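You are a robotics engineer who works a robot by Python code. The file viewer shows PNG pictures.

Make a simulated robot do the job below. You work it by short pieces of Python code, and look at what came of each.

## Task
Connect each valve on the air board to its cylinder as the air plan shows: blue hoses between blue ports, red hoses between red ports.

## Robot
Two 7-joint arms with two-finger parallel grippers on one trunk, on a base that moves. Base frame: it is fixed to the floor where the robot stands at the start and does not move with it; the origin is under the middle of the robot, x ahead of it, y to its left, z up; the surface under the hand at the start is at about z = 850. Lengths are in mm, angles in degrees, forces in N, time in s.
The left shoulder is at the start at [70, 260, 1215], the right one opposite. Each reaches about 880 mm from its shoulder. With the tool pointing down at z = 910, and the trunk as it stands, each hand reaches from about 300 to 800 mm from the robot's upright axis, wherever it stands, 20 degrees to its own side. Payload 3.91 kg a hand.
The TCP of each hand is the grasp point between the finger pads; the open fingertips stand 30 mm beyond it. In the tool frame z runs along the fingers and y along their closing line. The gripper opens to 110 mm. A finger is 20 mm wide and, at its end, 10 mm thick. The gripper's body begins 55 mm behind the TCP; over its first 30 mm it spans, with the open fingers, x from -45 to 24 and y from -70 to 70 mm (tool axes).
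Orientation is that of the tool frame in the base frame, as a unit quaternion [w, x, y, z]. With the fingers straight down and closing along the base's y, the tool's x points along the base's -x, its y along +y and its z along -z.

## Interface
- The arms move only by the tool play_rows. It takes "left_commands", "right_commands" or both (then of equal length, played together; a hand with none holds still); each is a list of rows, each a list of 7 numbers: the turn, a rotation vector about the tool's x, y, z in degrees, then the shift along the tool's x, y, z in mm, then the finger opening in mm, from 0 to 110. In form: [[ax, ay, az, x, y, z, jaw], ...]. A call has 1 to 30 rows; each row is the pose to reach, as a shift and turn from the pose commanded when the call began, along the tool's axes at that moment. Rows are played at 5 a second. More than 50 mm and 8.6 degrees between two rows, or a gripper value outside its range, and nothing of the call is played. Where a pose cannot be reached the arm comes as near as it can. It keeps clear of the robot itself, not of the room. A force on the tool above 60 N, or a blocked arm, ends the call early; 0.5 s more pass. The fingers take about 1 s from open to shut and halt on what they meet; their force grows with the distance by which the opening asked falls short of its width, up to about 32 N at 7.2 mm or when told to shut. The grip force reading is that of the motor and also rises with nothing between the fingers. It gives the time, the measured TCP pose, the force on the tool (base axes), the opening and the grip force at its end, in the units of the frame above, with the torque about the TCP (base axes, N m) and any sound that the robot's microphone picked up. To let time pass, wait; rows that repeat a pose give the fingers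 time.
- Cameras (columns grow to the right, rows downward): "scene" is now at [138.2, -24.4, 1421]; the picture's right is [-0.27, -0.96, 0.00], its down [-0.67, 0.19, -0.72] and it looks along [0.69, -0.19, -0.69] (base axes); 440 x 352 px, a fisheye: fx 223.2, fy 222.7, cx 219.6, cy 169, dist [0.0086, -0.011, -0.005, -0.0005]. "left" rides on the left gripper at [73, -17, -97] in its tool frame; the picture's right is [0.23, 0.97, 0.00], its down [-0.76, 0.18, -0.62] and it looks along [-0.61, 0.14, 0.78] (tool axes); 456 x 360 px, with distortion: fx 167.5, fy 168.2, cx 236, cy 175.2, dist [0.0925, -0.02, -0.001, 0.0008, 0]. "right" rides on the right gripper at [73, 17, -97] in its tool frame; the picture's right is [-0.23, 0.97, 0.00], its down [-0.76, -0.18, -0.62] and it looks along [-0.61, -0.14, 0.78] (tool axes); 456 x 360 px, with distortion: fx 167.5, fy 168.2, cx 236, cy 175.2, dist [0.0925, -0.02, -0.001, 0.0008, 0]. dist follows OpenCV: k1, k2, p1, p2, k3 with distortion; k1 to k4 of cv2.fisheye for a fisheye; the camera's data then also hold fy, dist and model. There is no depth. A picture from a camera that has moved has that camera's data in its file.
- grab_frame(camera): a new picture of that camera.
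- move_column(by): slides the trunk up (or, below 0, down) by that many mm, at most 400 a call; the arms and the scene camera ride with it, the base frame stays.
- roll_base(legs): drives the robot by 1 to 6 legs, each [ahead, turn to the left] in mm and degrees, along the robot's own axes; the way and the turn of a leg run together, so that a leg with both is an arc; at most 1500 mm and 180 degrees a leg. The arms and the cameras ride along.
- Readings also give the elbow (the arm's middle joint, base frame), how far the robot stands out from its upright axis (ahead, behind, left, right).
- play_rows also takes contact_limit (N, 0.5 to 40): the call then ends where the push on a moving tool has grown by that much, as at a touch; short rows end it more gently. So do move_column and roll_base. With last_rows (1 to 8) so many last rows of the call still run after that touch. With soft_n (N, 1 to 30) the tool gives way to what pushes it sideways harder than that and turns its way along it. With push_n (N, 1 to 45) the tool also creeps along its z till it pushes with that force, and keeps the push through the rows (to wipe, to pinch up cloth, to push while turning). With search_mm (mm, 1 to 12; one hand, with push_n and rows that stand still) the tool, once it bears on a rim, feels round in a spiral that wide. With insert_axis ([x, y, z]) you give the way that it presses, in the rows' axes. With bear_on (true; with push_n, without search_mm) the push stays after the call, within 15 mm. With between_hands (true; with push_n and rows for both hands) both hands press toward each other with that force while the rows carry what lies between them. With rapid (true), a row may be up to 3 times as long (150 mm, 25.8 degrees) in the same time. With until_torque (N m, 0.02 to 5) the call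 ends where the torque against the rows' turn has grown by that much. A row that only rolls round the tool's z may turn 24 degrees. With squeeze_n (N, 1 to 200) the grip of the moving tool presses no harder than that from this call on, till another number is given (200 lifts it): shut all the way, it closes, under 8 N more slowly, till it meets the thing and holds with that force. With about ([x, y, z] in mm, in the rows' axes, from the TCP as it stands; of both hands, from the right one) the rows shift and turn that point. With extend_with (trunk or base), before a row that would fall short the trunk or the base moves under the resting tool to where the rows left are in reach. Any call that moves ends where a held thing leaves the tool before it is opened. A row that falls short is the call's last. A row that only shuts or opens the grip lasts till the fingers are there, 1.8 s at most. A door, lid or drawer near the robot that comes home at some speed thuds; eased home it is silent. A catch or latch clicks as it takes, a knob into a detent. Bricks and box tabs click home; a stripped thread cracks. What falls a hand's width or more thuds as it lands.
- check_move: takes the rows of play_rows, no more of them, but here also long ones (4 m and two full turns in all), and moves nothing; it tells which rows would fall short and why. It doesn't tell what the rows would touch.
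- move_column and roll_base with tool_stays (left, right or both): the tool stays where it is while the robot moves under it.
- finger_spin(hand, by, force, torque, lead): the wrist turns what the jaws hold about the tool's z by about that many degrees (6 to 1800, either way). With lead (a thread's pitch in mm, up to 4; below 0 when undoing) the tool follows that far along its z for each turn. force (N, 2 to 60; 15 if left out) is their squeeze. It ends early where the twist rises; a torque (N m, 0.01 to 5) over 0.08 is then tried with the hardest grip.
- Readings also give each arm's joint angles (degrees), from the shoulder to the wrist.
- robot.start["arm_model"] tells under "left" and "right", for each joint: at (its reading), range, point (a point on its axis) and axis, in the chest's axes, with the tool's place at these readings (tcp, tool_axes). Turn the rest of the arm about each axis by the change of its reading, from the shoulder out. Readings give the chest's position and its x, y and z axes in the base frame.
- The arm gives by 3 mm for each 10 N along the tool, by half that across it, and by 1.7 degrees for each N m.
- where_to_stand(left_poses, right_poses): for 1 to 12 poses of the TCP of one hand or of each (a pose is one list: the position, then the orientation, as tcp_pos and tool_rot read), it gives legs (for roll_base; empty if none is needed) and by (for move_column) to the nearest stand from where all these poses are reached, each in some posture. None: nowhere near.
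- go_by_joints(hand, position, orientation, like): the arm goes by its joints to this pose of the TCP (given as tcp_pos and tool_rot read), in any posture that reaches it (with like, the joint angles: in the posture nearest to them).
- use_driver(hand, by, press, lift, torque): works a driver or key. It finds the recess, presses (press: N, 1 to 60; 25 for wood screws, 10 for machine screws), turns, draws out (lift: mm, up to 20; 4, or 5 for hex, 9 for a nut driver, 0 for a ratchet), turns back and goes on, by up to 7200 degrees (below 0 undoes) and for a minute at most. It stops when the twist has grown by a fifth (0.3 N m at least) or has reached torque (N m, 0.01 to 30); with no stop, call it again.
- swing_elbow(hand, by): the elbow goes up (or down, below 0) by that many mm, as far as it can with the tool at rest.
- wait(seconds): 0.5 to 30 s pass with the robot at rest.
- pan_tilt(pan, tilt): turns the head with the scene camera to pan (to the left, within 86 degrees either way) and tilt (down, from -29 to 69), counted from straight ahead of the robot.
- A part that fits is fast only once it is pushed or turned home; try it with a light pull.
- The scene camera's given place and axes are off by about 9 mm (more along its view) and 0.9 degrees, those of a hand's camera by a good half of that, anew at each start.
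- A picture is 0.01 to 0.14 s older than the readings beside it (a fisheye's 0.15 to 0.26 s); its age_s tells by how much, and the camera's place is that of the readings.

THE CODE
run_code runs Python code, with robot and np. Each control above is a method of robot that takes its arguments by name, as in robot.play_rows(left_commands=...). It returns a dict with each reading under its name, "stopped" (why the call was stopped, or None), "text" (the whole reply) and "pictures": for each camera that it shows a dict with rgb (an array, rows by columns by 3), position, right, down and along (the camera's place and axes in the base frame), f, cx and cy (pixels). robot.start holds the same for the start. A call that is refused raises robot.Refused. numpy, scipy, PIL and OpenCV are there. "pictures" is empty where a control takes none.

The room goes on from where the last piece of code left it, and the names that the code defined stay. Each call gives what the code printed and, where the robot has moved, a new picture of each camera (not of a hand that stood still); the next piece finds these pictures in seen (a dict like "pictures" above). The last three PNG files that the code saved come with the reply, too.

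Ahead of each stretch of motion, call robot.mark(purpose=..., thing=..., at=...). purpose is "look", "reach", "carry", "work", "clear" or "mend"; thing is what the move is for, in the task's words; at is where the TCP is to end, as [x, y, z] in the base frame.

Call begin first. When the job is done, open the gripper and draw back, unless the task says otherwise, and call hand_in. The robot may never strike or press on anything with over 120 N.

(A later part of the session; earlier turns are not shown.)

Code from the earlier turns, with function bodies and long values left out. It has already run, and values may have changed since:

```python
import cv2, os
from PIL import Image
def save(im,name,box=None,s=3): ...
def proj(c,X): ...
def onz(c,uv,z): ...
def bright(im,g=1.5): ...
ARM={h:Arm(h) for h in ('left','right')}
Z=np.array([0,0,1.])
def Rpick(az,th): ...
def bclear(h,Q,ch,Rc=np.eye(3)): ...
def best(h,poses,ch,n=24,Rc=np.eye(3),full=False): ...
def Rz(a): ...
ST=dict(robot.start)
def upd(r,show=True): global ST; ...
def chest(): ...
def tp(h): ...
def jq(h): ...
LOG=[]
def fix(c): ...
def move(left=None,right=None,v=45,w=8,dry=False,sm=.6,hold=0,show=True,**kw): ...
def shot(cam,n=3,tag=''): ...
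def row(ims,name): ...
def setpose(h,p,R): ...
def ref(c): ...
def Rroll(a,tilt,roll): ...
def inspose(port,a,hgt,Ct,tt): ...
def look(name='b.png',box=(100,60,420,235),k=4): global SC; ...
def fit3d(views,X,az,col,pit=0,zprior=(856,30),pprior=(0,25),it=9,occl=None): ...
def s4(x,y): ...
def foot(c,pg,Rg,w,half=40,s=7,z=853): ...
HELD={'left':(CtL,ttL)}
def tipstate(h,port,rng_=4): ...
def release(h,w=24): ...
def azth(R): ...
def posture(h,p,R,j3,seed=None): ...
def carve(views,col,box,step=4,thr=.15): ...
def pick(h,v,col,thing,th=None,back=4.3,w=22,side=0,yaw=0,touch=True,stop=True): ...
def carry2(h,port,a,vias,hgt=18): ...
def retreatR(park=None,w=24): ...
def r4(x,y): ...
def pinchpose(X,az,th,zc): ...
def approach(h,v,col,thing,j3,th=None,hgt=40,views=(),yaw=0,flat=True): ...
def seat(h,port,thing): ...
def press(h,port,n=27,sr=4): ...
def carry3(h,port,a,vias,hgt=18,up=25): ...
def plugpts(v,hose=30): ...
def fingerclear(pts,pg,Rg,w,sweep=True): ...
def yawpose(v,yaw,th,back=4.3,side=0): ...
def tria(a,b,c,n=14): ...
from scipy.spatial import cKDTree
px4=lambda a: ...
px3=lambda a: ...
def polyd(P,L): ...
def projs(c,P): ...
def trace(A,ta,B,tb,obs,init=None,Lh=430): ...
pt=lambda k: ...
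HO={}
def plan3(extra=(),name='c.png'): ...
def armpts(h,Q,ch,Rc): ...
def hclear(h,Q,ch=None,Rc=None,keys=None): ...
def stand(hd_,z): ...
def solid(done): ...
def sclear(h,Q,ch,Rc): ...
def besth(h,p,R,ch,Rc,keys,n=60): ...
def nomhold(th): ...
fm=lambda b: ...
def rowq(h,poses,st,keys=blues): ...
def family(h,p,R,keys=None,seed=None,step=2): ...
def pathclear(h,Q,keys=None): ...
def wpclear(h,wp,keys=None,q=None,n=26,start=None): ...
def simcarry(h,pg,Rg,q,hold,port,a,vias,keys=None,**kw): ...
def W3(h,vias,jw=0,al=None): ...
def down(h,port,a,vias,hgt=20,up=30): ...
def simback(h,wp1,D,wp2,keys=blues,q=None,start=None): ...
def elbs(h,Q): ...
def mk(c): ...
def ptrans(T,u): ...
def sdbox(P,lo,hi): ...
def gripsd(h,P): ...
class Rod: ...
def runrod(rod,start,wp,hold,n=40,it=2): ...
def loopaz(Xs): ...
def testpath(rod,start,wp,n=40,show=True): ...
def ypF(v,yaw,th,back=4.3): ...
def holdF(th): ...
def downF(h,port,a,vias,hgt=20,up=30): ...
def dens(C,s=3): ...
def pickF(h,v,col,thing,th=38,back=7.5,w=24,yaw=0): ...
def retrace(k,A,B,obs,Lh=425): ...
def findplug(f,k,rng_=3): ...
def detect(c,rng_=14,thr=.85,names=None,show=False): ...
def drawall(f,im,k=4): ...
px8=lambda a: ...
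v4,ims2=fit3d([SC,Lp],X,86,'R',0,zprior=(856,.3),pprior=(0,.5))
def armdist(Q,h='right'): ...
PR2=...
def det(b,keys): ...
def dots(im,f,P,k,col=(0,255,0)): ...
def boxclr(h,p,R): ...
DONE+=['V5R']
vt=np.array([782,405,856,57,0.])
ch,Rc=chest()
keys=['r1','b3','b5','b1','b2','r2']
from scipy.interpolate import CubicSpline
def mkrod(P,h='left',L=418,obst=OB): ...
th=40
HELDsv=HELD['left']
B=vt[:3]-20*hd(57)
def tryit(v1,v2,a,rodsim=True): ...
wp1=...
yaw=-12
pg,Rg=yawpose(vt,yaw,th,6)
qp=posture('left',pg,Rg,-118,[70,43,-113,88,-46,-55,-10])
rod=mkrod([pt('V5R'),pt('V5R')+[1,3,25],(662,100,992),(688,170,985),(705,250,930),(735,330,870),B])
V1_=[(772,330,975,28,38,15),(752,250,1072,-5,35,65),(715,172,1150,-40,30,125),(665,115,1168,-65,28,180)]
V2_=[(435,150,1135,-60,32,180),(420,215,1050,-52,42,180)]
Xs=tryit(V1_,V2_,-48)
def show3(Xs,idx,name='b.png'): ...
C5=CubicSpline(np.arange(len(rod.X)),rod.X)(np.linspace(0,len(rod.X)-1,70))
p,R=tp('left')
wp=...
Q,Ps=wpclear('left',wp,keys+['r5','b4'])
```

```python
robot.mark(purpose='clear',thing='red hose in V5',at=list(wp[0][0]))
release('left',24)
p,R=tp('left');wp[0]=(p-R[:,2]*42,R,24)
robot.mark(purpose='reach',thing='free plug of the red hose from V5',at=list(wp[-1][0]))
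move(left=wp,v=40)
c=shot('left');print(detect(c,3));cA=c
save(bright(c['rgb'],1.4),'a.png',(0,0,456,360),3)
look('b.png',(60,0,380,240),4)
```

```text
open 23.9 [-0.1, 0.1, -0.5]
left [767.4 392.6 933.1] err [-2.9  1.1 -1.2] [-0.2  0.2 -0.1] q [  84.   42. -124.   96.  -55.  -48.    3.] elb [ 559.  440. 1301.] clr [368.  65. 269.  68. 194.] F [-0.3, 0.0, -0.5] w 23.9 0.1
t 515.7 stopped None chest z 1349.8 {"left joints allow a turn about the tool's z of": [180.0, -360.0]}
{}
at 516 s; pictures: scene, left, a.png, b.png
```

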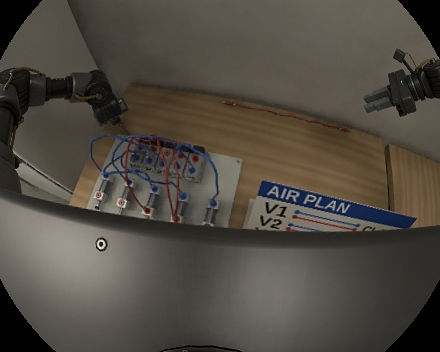

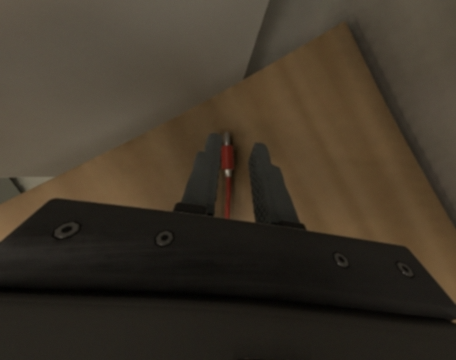

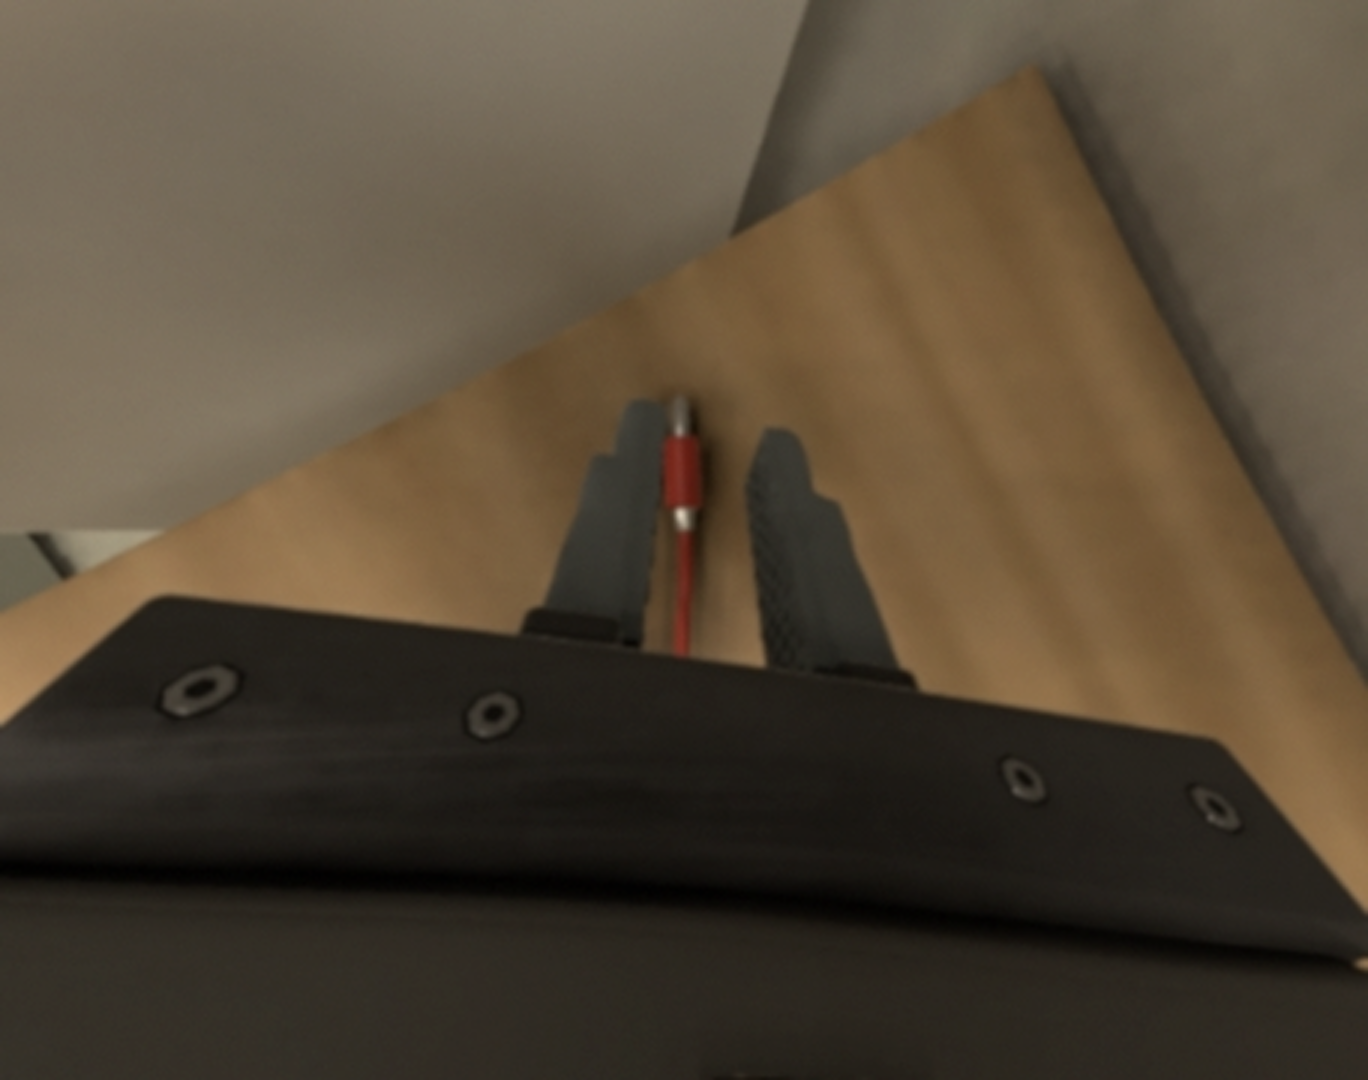

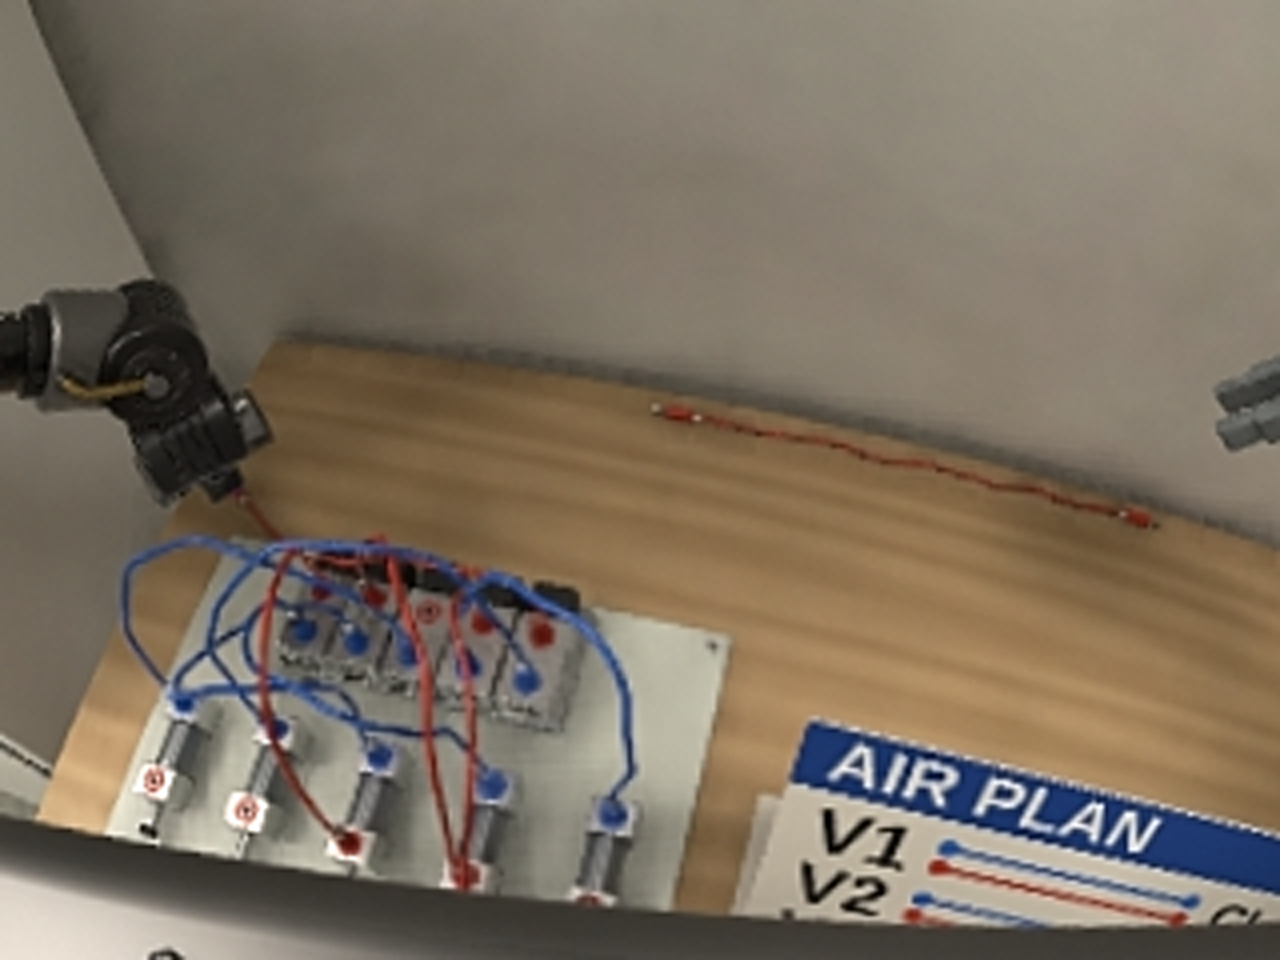

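```python
X0=onz(fix(cA),px3((682,470)),856);print(X0, onz(fix(cA),px3((680,397)),856),onz(fix(cA),px3((684,525)),856))
```

```text
[780.5 408.  856. ] [795.5 430.5 856. ] [769.3 390.7 856. ]
at 516 s; pictures: none, as the robot has not moved
```

```python
o=fit3d([cA,SC],X0,57,'R',zprior=(856,3),pprior=(0,6));print(type(o),len(o))
v=o[0] if isinstance(o,tuple) else o;print(v)
pg,Rg=yawpose(v,-10,40,6)
row((o[1] if isinstance(o,tuple) else [])+[foot(cA,pg,Rg,26)],'a.png')
```

```text
plug [780.1 406.8 855.1  56.8  -1.6] sd [0.1 0.1 0.5 0.6 2. ] fit [0.084, 0.469]
<class 'tuple'> 2
[780.1 406.8 855.1  56.8  -1.6]
at 516 s; pictures: a.png
```

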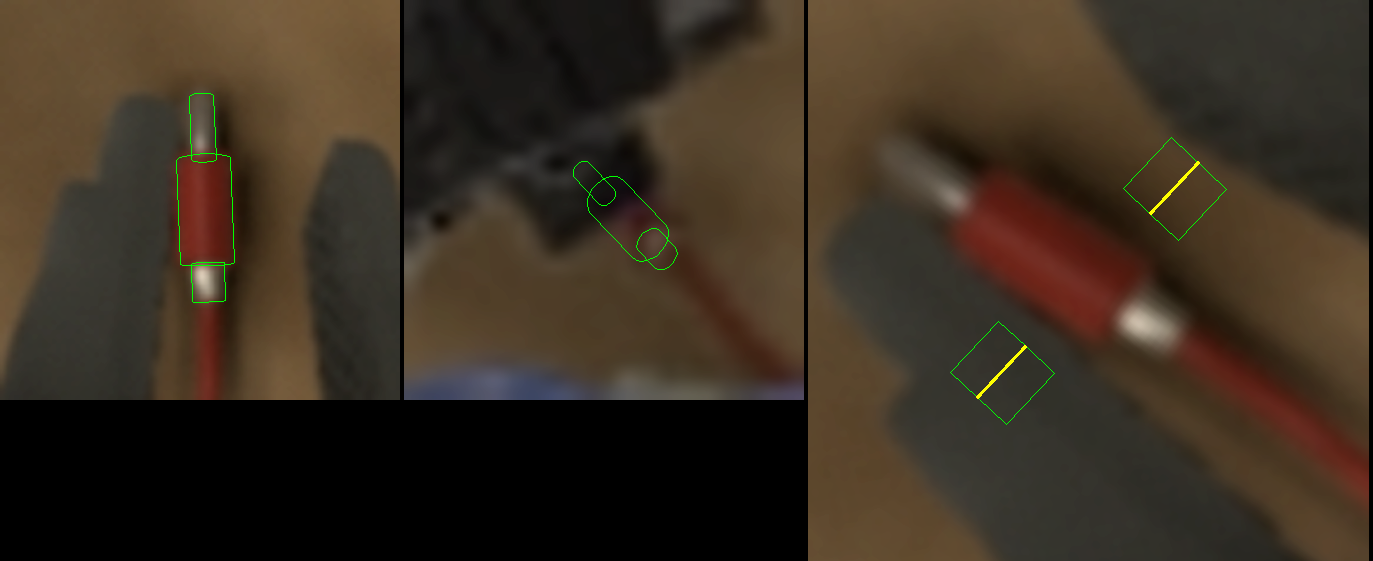

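```python
v=np.array([780.2,407,856,56.8,0.])
c2=pick('left',v,'R','free plug of the red hose from V5',th=40,back=5.5,w=24,yaw=-10);print(jq('left').round(),ST['left_elbow'],ST['left_gripper_width'])
```

```text
before descent, off by [ 1.6 -1.1  1.6]
down, off by [0.5 0.9 1.1] touch
left jaw 10.9 32.3 F [0.6, -0.3, 0.2] None
depth off nominal -1.1
in hand: along 1.0 side 0.6 fit 0.17
held [-2.   0.6 29.5] alpha 50.1 finger corner to sleeve end 2.6
[  77.   39. -125.   87.  -47.  -48.    0.] [565.3, 426.6, 1263.8] 10.9
at 520 s; pictures: scene, left, a.png
```

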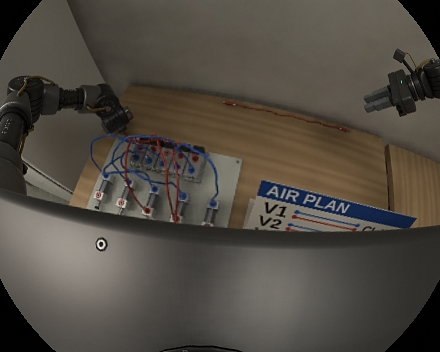

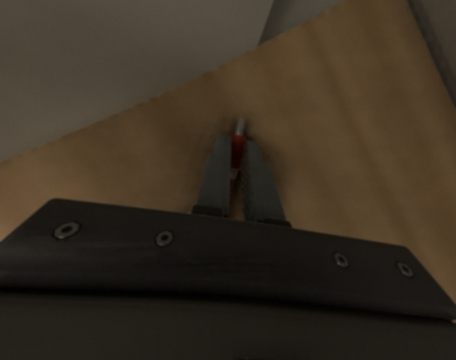

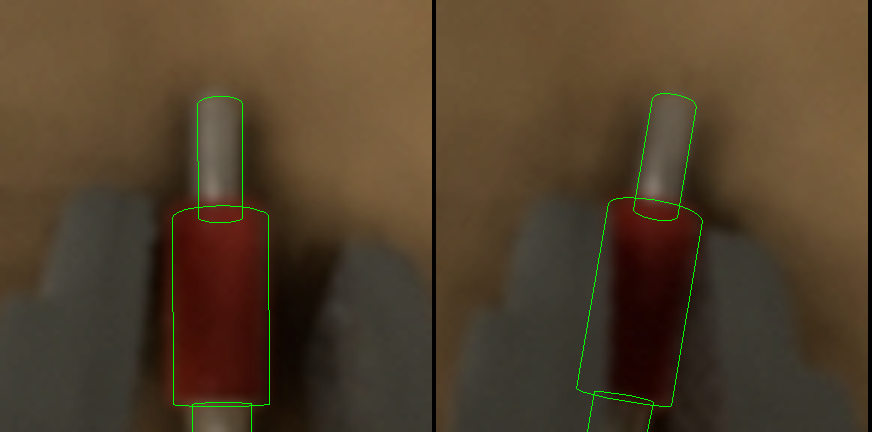

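```python
del HO['r5'];p,R=tp('left')
V1_=[(772,325,972,28,38,15),(750,240,1072,-3,34,65),(712,165,1150,-36,29,125),(665,112,1168,-62,28,180)]
wp1=[(p+[-2,-8,30],R,0)]+W3('left',V1_);wp2=down('left','LIFTR',-48,V2_)
Q,Q2=simback('left',wp1,188,wp2,keys+['b4'])
c_,e_=bclear('left',Q,*chest());print(c_[:,1].round());print(e_[::3].round())
move(left=wp1,dry=True)
Xs=testpath(rod,(p,R),wp1,30)
```

```text
ok  clr [244.  40. 220. 191.] so 46 jm [66. 63. 23. 11. 21. 66. 59.] {'r1': (42, 0), 'b3': (38, 4), 'b5': (52, 12), 'b1': (66, 0), 'b2': (79, 2), 'r2': (79, 12), 'b4': (98, 25)} of 26 q [104.  45. -97. 133. -59.  -1. 113.]
  crossing [84. 74. 71. 72. 74. 80. 77. 82.] hand at [ 478.   95. 1168.]
ok  clr [227. 117. 196. 441.] so 53 jm [ 66.  68.  36.   3.  25. 101.  59.] {'r1': (48, 12), 'b3': (64, 25), 'b5': (65, 24), 'b1': (48, 11), 'b2': (63, 8), 'r2': (99, 0), 'b4': (126, 0)} of 26 q [  58.   72. -111.  110.    1.    1.   56.]
[77. 72. 67. 62. 58. 54. 50. 47. 44. 41. 40. 41. 42. 44. 44. 45. 45. 46. 47. 49. 51. 53. 55. 56. 57. 57.]
[[ 565.  428. 1271.]
 [ 558.  443. 1308.]
 [ 548.  456. 1334.]
 [ 539.  465. 1356.]
 [ 538.  464. 1378.]
 [ 538.  462. 1397.]
 [ 538.  460. 1410.]
 [ 543.  453. 1417.]
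 [ 547.  449. 1419.]]
pred left 17 rows ok True minclr [244.  40. 220.  36. 191.] q [104.  45. -97. 133. -60.  -1. 113.] elb [ 547.  449. 1417.] jmarg [66. 63. 24. 11. 21. 66. 59.]
every row is in reach
 az [-100, -142, -149, -101, -131, -134, -121, -106] -101 gd [29, 47, 43, 23, 27, 43, 46, 48] tw -39
at 520 s; pictures: scene
```

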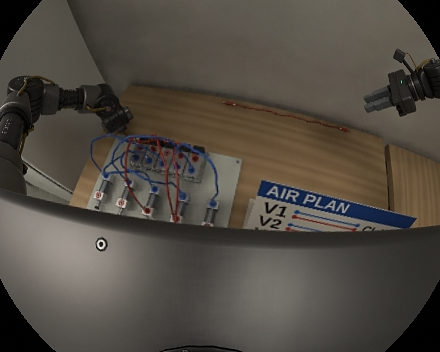

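```python
robot.mark(purpose='carry',thing='red hose from V5 to LIFT',at=list(inspose('LIFTR',-48,20,*HELD['left'])[0]))
move(left=wp1,v=40)
look('b.png',(60,0,380,240),4)
```

```text
left [ 663.8  110.  1164.5] err [-1.2 -2.  -3.5] [ 0.  -0.1  0.1] q [104.  44. -96. 134. -60.  -2. 114.] elb [ 546.  446. 1414.] clr [240.  59. 218. 324. 252.] F [1.2, 0.2, -0.2] w 10.9 32.4
t 523.5 stopped None chest z 1349.1 {"left joints allow a turn about the tool's z of": [280.0, -50.0]}
at 524 s; pictures: scene, left, b.png
```

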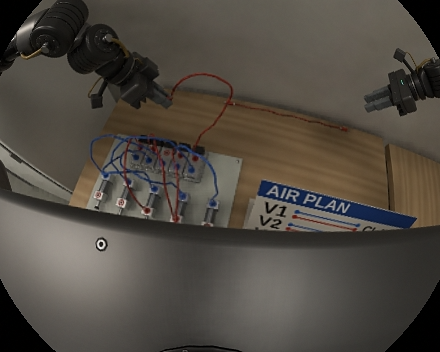

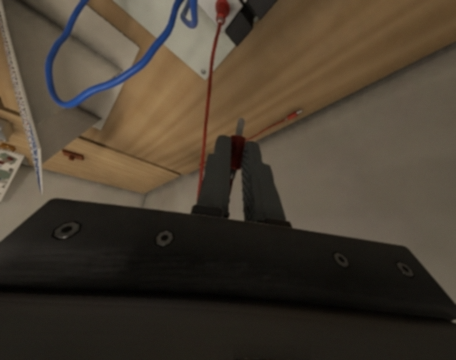

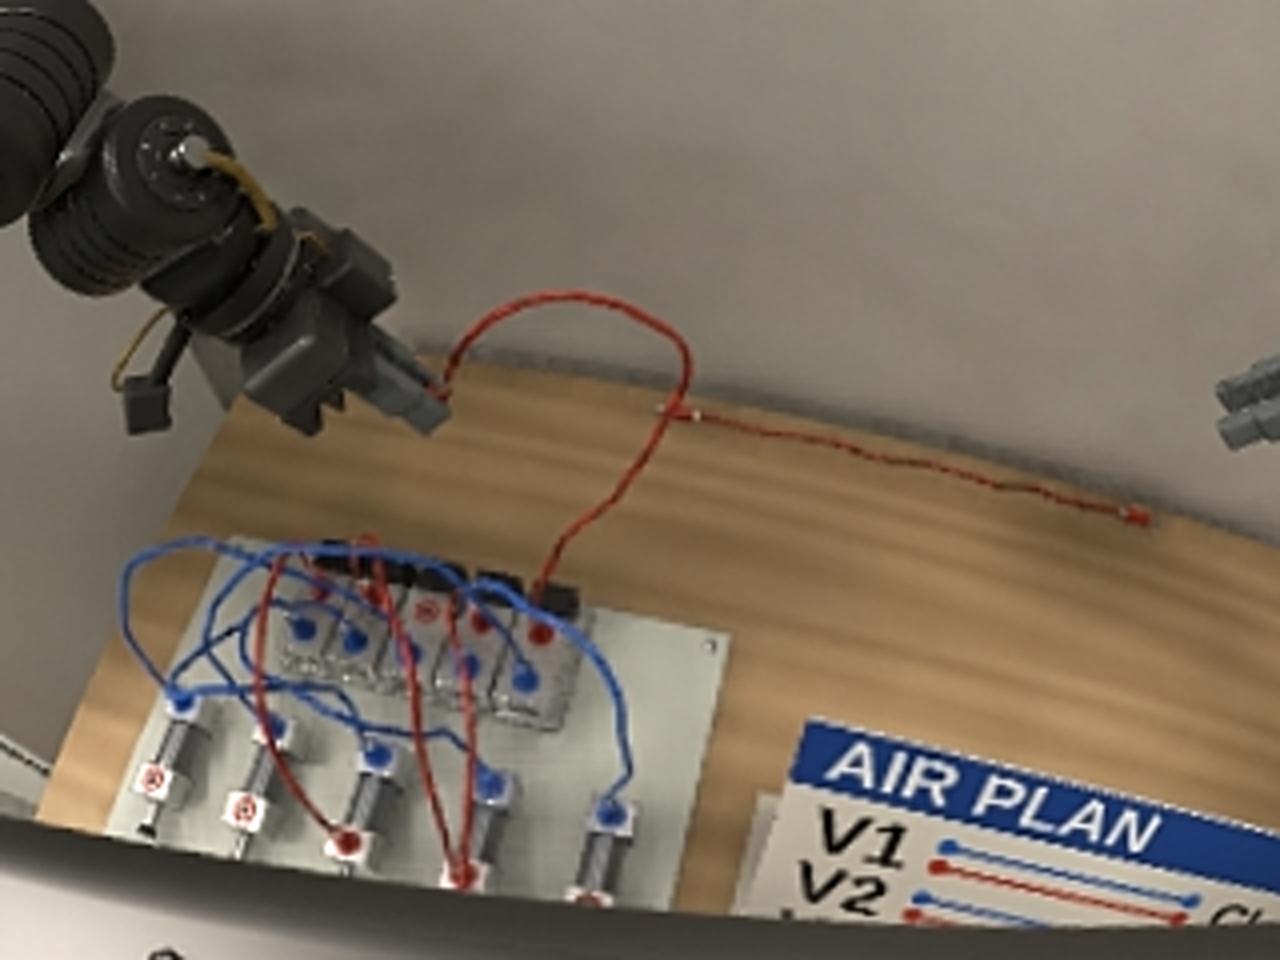

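```python
r=upd(robot.roll_base(legs=[[-186,0]]),False);print(r['stopped'],r['left_wrist_force'],r['left_tcp_pos'],r['chest position'])
c=shot('left');print(detect(c,3));d=ref(c);print((d['tp'][0]-tp('left')[0]).round(1))
save(bright(c['rgb'],1.3),'a.png',(0,0,456,240),3)
look('b.png',(60,0,380,240),4)
```

```text
None [0.1, -0.4, 0.1] [479.3, 94.4, 1165.4] [56.5, -100.7, 1348.7]
{'V4B': array([319.8,  49.2]), 'V5R': array([302.1,  85.2])}
[-0.2 -0.   0.4]
at 526 s; pictures: scene, right, left, a.png, b.png
```

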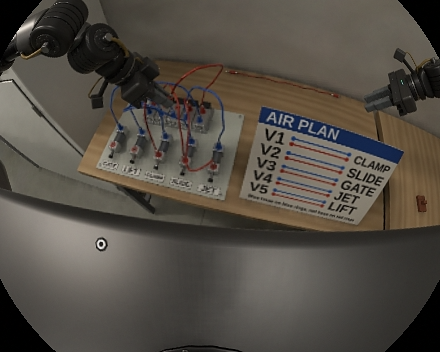

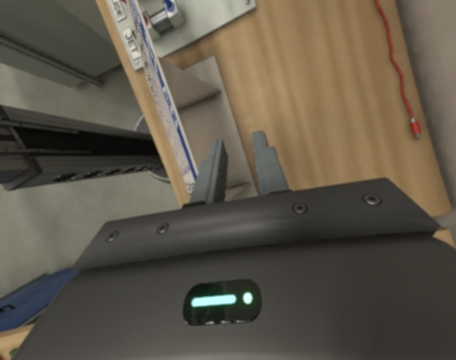

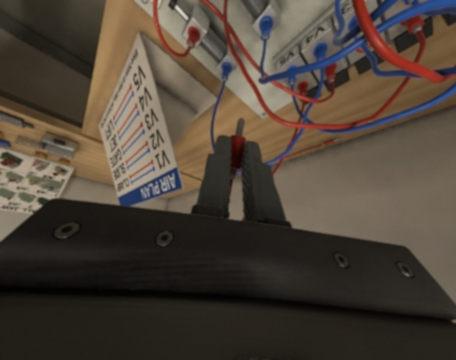

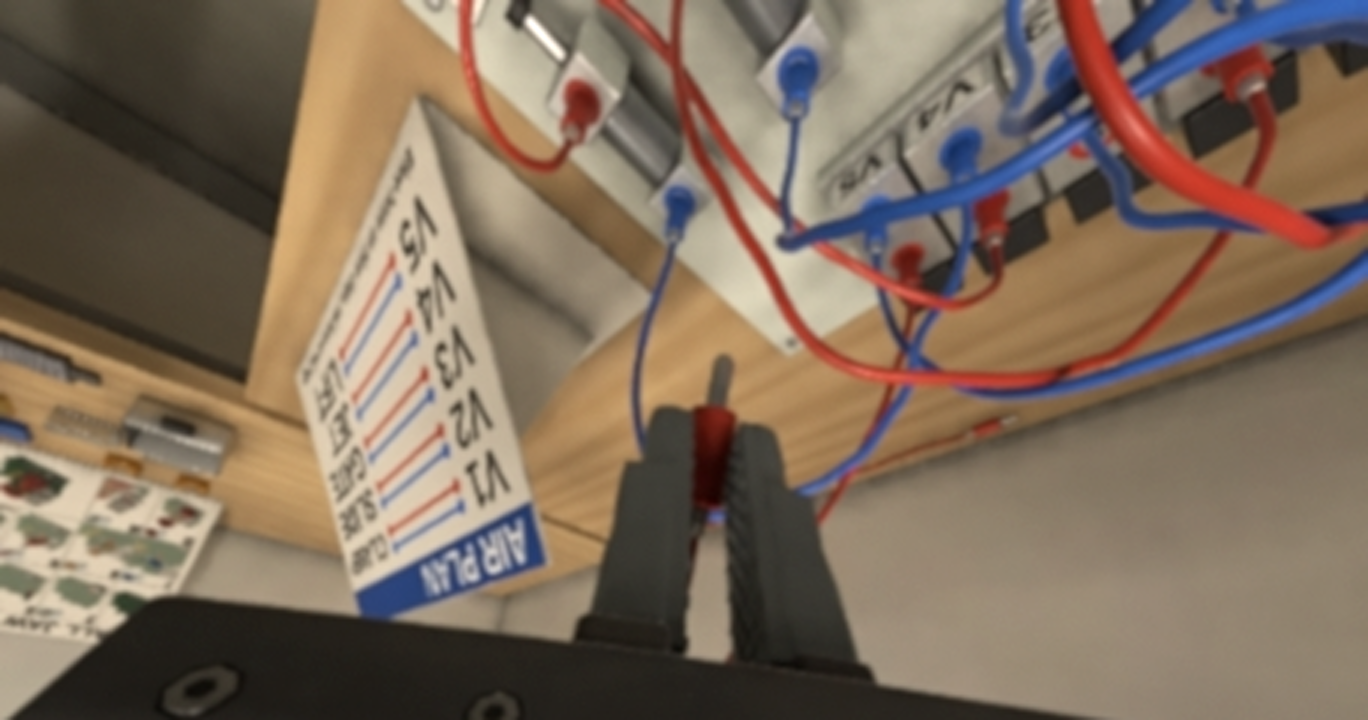

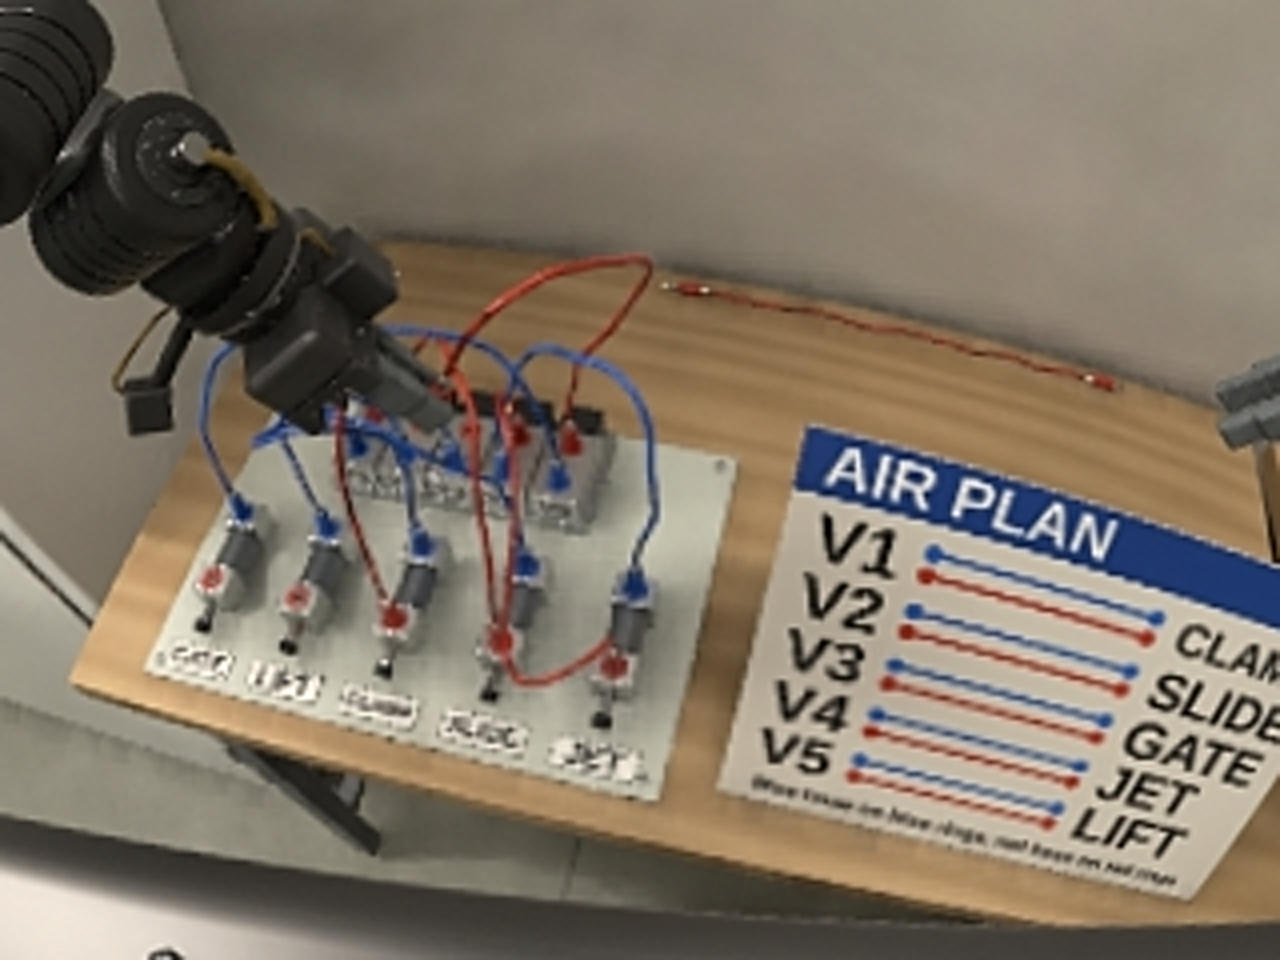

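```python
setpose('left',*d['tp'])
V2_=[(435,148,1135,-60,32,180),(422,215,1050,-52,42,180)]
wp2=down('left','LIFTR',-48,V2_,hgt=20,up=30)
Q,Ps=wpclear('left',wp2,keys+['b4'])
if min(x.min() for x in hclear('left',Q).values())>15:
    r=move(left=wp2[:3],v=32);print(r['left_wrist_force'])
    r=move(left=wp2[3:],v=12,contact_limit=6)
    e,im,c=tipstate('left','LIFTR');row([im],'a.png')
    look('b.png',(60,0,380,240),4)
```

```text
ok  clr [225. 115. 193. 440.] so 87 jm [ 67.  68.  39.   3.  25. 101.  59.] {'r1': (46, 13), 'b3': (71, 25), 'b5': (66, 25), 'b1': (47, 12), 'b2': (62, 9), 'r2': (96, 0), 'b4': (123, 0)} of 26 q [  62.   76. -108.  115.   -4.   -0.   58.]
left [450.9 272.2 988.9] err [-0.7  0.3  0.1] [ 0.1  0.1 -0.2] q [  62.   78. -103.  118.  -10.   -0.   60.] elb [ 158.  536. 1294.] clr [371. 181. 273. 101. 504.] F [0.1, 0.1, -0.4] w 10.9 32.0
t 528.4 stopped None chest z 1348.5 {"left joints allow a turn about the tool's z of": [230.0, -110.0]}
[0.1, 0.1, -0.4]
left [451.7 271.2 958.3] err [ 0.1 -0.7 -0.5] [0.  0.1 0.3] q [  62.   76. -108.  115.   -4.   -0.   58.] elb [ 172.  535. 1282.] clr [367. 184. 276.  69. 505.] F [-0.1, -0.7, 0.3] w 10.9 31.5
t 530.0 stopped None chest z 1345.7 {"left joints allow a turn about the tool's z of": [230.0, -110.0]}
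tip-port [-0.6 -0.7 20.1] tilt [-0.0, 0.0] marks ['GATER', 'LIFTR', 'V1B', 'GATEB', 'SLIDER', 'CLAMPR', 'LIFTB']
at 530 s; pictures: scene, left, a.png, b.png
```

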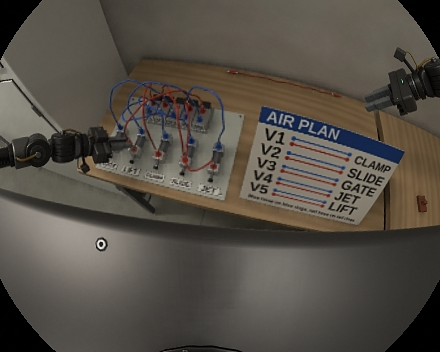

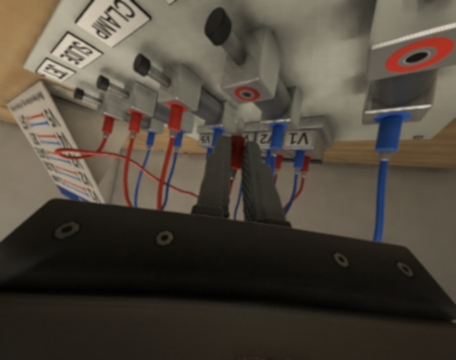

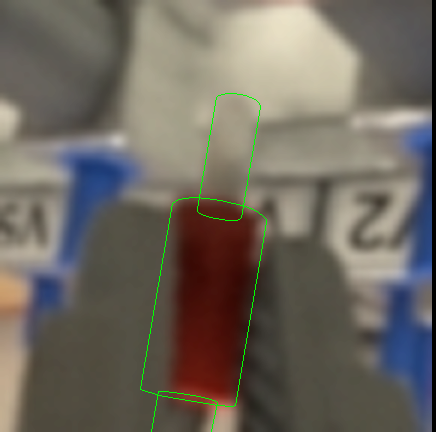

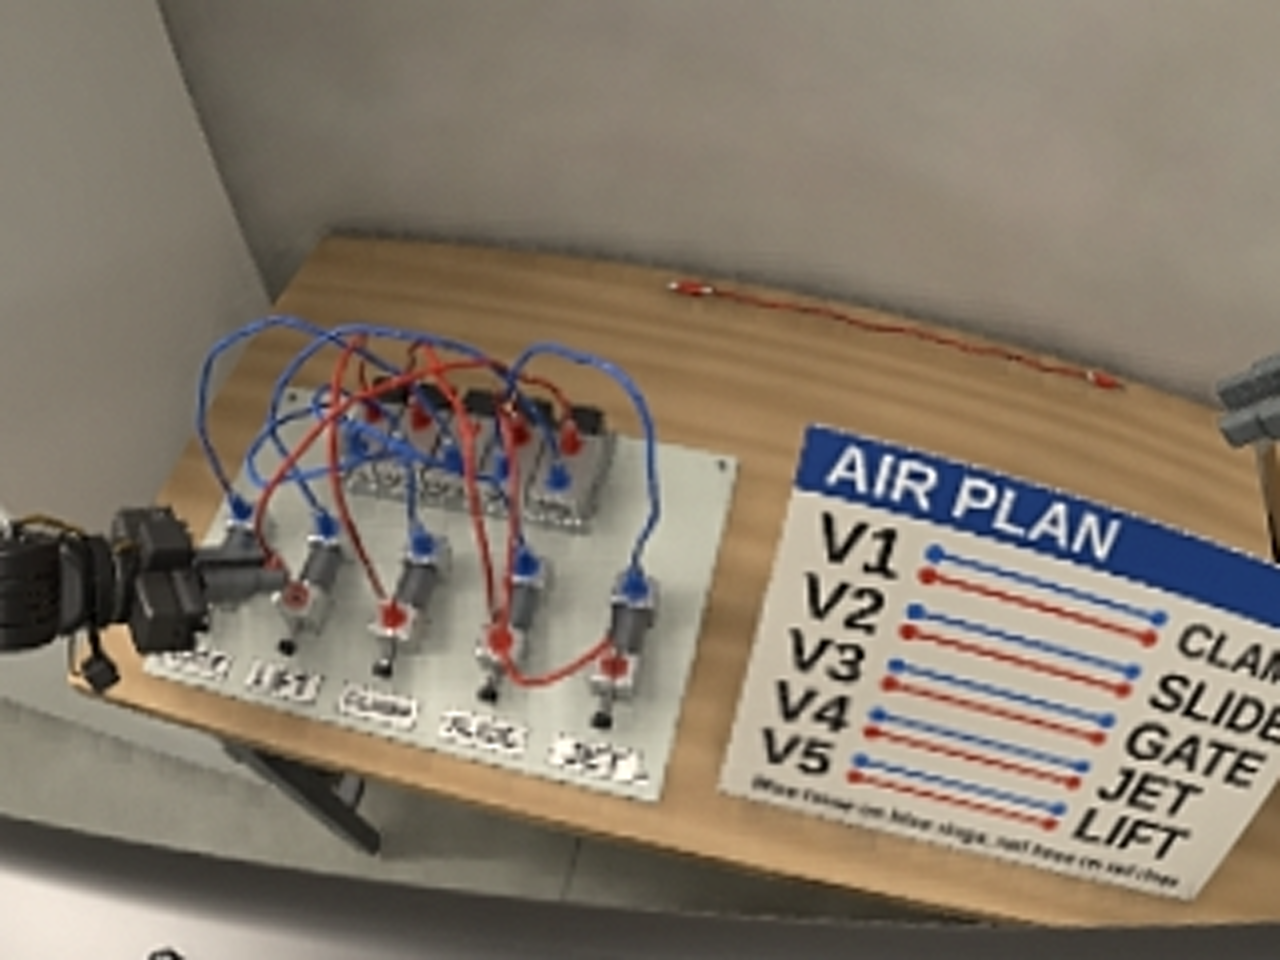

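```python
ok=seat('left','LIFTR','red hose');print(ok)
look('b.png',(100,60,260,200),8)
```

```text
tip-port [-0.6 -0.7 20.1] tilt [0.0, -0.0] marks ['GATER', 'LIFTR', 'V1B', 'GATEB', 'SLIDER', 'CLAMPR', 'LIFTB']
tip-port [0.5 0.5 3.8] tilt [0.0, -0.0] marks ['GATER', 'LIFTR', 'GATEB', 'CLAMPR']
{'left_mean force': [-0.87, 0.96, 7.93], 'right_mean force': [0.0, -0.08, 0.06], 'the left tool went since the first touch': [-0.8, 1.2, -11.5], 'heard': 'snap'} | stopped in row 3 (left hand): it sank and bears again, or is held from two sides; the commanded pose is now the measured one 535.8 [-1.9, -1.6, 1.6] 10.9
tip-port [  2.2  -0.8 -15.1] tilt [0.05, -0.05] marks ['GATER']
pull [-1.29, -2.89, -4.9] [-1.6, -3.3, -4.8] None None
tip-port [  2.1  -0.7 -15.1] tilt [0.04, -0.04] marks ['GATER']
holds
True
at 537 s; pictures: scene, left, a.png, b.png
```

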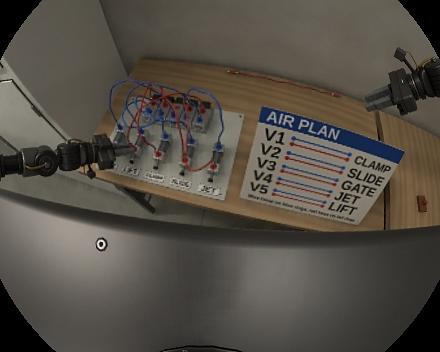

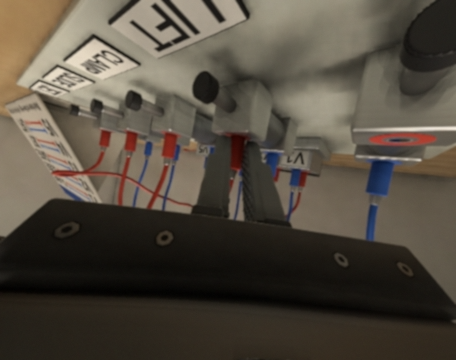

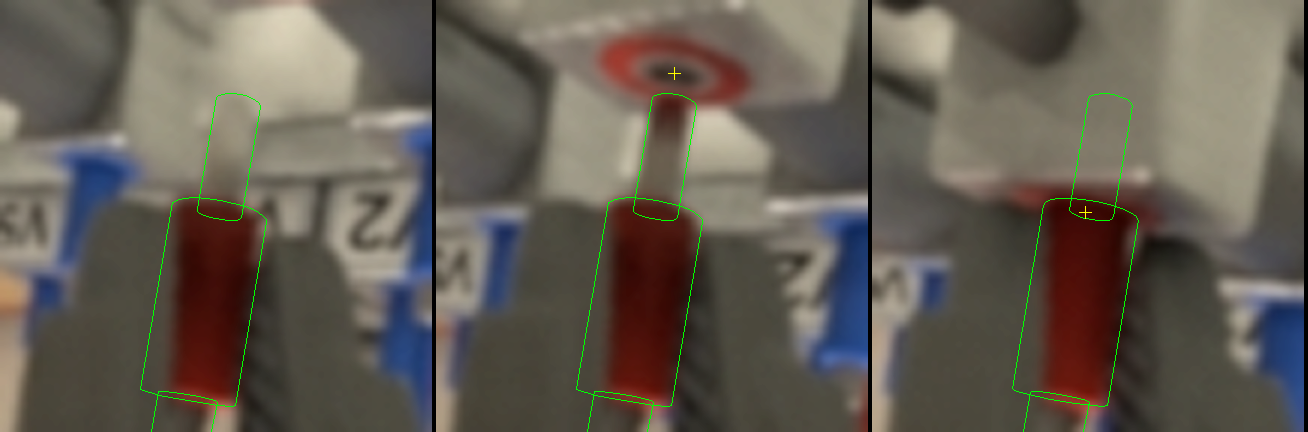

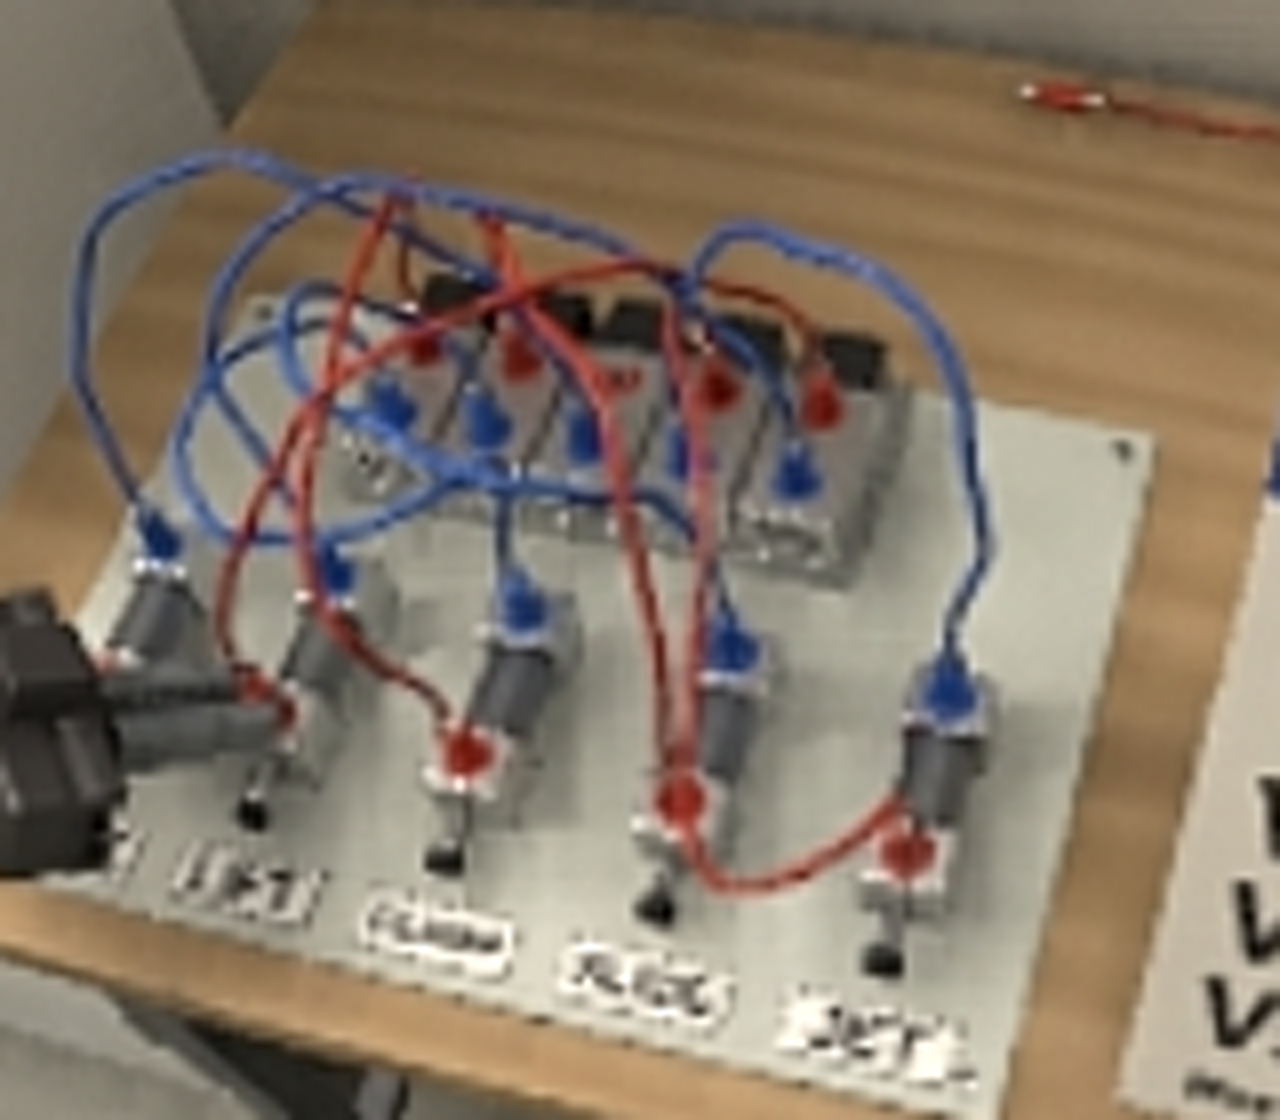

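```python
DONE+=['LIFTR'];SOL=cKDTree(solid(DONE));SCB=SC
last=None
for i,c_ in enumerate(LOG):
    if c_['cam']=='scene':
        P=np.round(c_['position']);a=np.degrees(np.arctan2(c_['along'][1],c_['along'][0]))
        if last is None or np.linalg.norm(P-last)>15: print(i,P,round(a));last=P
print({k:ST[k] for k in ST if 'stand' in k or 'base' in k or 'head' in k})
print(v4,PR2)
```

```text
4 [ 366. -153. 1591.] -35
6 [ 352.  -54. 1560.] 17
143 [ 354.  -68. 1567.] 11
153 [ 171.  -85. 1571.] 10
164 [ 355.  -67. 1569.] 10
185 [ 164.  -86. 1570.] 10
194 [ 353.  -68. 1526.] 10
217 [ 163.  -86. 1523.] 10
227 [ 346.  -69. 1524.] 10
248 [ 167.  -86. 1523.] 10
260 [ 352.  -69. 1524.] 10
281 [ 171.  -85. 1524.] 10
{'robot x, y, heading': [56.3, -101.3, 5.5], 'stands out': [531.0, 284.0, 685.0, 677.0], 'head pan, tilt': [4.9, 65.9]}
[930.8 -12.3 856.   86.9   0. ] (array([ 745., -390., 1190.]), array([[ 0.2,  1. ,  0.1],
       [ 0.8, -0.2,  0.5],
       [ 0.5,  0. , -0.8]]))
at 537 s; pictures: none, as the robot has not moved
```

```python
def stand(x,y,hdg,z=1349): 
    R_=Rz(hdg);return np.array([x,y,z])+R_@[5,0,0],R_
kk=['r1','r2','b3','b5','b4','r4']
def fm_(o): return None if o is None else (round(o[0]),o[1].round().astype(int).tolist(),o[2].round().astype(int).tolist(),o[3].round().astype(int).tolist(),round(o[4]))
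for hdg in (5.5,12,18):
    chF,RF=stand(238,-84+ (hdg-5.5)*1.6,hdg);print('== heading',hdg)
    for th in (53,):
        for a in (130,140,150,160):
            p1,R1=inspose('V3R',a,-14,*nomhold(th));print(' ins',th,a,fm_(besth('right',p1,R1,chF,RF,kk)))
    for yaw in (-25,-32,-40):
        print(' pick',yaw,fm_(besth('right',*yawpose(v4,yaw,53,1.3),chF,RF,['b4'])))
```

```text
== heading 5.5
 ins 53 130 (10, [74, 36, 33, 7, 10, 7], [73, -13, -104, 57, -50, 22, 38], [92, 408, 138, 170, 169], 35)
 ins 53 140 (4, [67, 35, 34, 18, 21, 13], [78, -19, -119, 49, -42, 39, 37], [106, 395, 132, 170, 160], 39)
 ins 53 150 None
 ins 53 160 None
 pick -25 (-2, [258], [71, 5, -139, 50, 15, 5, -77], [80, 605, 174, 70, -3], 21)
 pick -32 (4, [253], [62, 12, -105, 55, -5, -3, -102], [53, 595, 173, 70, 9], 21)
 pick -40 (11, [238], [72, 6, -134, 59, 8, -14, -73], [84, 583, 176, 70, 22], 21)
== heading 12
 ins 53 130 (23, [74, 36, 33, 7, 10, 7], [70, 0, -96, 69, -53, 12, 40], [93, 408, 161, 170, 157], 35)
 ins 53 140 (18, [67, 35, 34, 18, 21, 13], [76, -5, -107, 62, -49, 26, 35], [109, 395, 157, 171, 154], 39)
 ins 53 150 (11, [58, 32, 36, 29, 33, 18], [79, -12, -117, 53, -48, 39, 28], [115, 382, 147, 171, 148], 46)
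 ins 53 160 (4, [47, 29, 36, 40, 44, 24], [84, -19, -138, 50, -26, 55, 37], [125, 370, 139, 171, 140], 54)
 pick -25 (-2, [264], [74, 15, -142, 61, 19, -2, -78], [105, 605, 203, 70, -3], 21)
 pick -32 (4, [255], [64, 23, -110, 67, 1, -8, -98], [75, 595, 205, 70, 9], 21)
 pick -40 (11, [244], [56, 24, -95, 70, -4, -19, -105], [52, 583, 197, 70, 22], 21)
== heading 18
 ins 53 130 (30, [74, 36, 33, 7, 10, 7], [79, 8, -114, 83, -34, 14, 55], [128, 408, 191, 170, 125], 35)
 ins 53 140 (29, [67, 35, 34, 18, 21, 13], [72, 6, -99, 73, -54, 17, 35], [112, 395, 178, 170, 139], 39)
 ins 53 150 (22, [58, 32, 36, 29, 33, 18], [83, -1, -124, 70, -33, 35, 41], [137, 382, 174, 171, 142], 46)
 ins 53 160 (17, [48, 29, 36, 40, 44, 24], [78, -6, -111, 55, -58, 37, 14], [119, 370, 158, 171, 139], 54)
 pick -25 (-2, [264], [50, 34, -81, 71, -14, -4, -119], [58, 605, 220, 70, -3], 21)
 pick -32 (4, [255], [76, 24, -142, 74, 20, -15, -77], [119, 595, 227, 70, 9], 21)
 pick -40 (11, [244], [61, 32, -109, 78, 5, -22, -95], [86, 583, 228, 70, 22], 21)
at 537 s; pictures: none, as the robot has not moved
```

```python
L5=px8(np.array([(818,365),(805,330),(770,300),(690,280),(620,265),(570,275),(520,297),(430,335),(340,385),(290,450),(245,530),(222,600),(230,660)]))
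Xf=Xs if isinstance(Xs,np.ndarray) else None
init=np.array([(640,70,1015),(600,110,1060),(555,160,1068),(510,205,1055),(478,242,1000)],float)
HO['r5']=trace(pt('V5R'),Z,pt('LIFTR'),Z,[(SCB,L5)],init=init,Lh=422);print(HO['r5'][::7].round())
im=np.array(Image.fromarray(bright(SCB['rgb'],1.5)).resize((440*8,352*8),Image.BICUBIC))
for k_,C in HO.items():
    for u in (proj(SCB,C[::2])+.5)*8: cv2.circle(im,tuple(int(a) for a in u),3,(0,255,0) if k_[0]=='r' else (255,255,0),-1)
Image.fromarray(im[480:1500,800:1900]).save('b.png')
```

```text
len 422 top [ 552.  152. 1063.] err [np.float64(0.3)]
[[ 650.   55.  935.]
 [ 640.   56.  976.]
 [ 623.   69. 1011.]
 [ 605.   98. 1039.]
 [ 579.  126. 1057.]
 [ 552.  152. 1063.]
 [ 531.  184. 1055.]
 [ 505.  213. 1035.]
 [ 476.  235. 1003.]
 [ 467.  249.  964.]]
at 537 s; pictures: b.png
```

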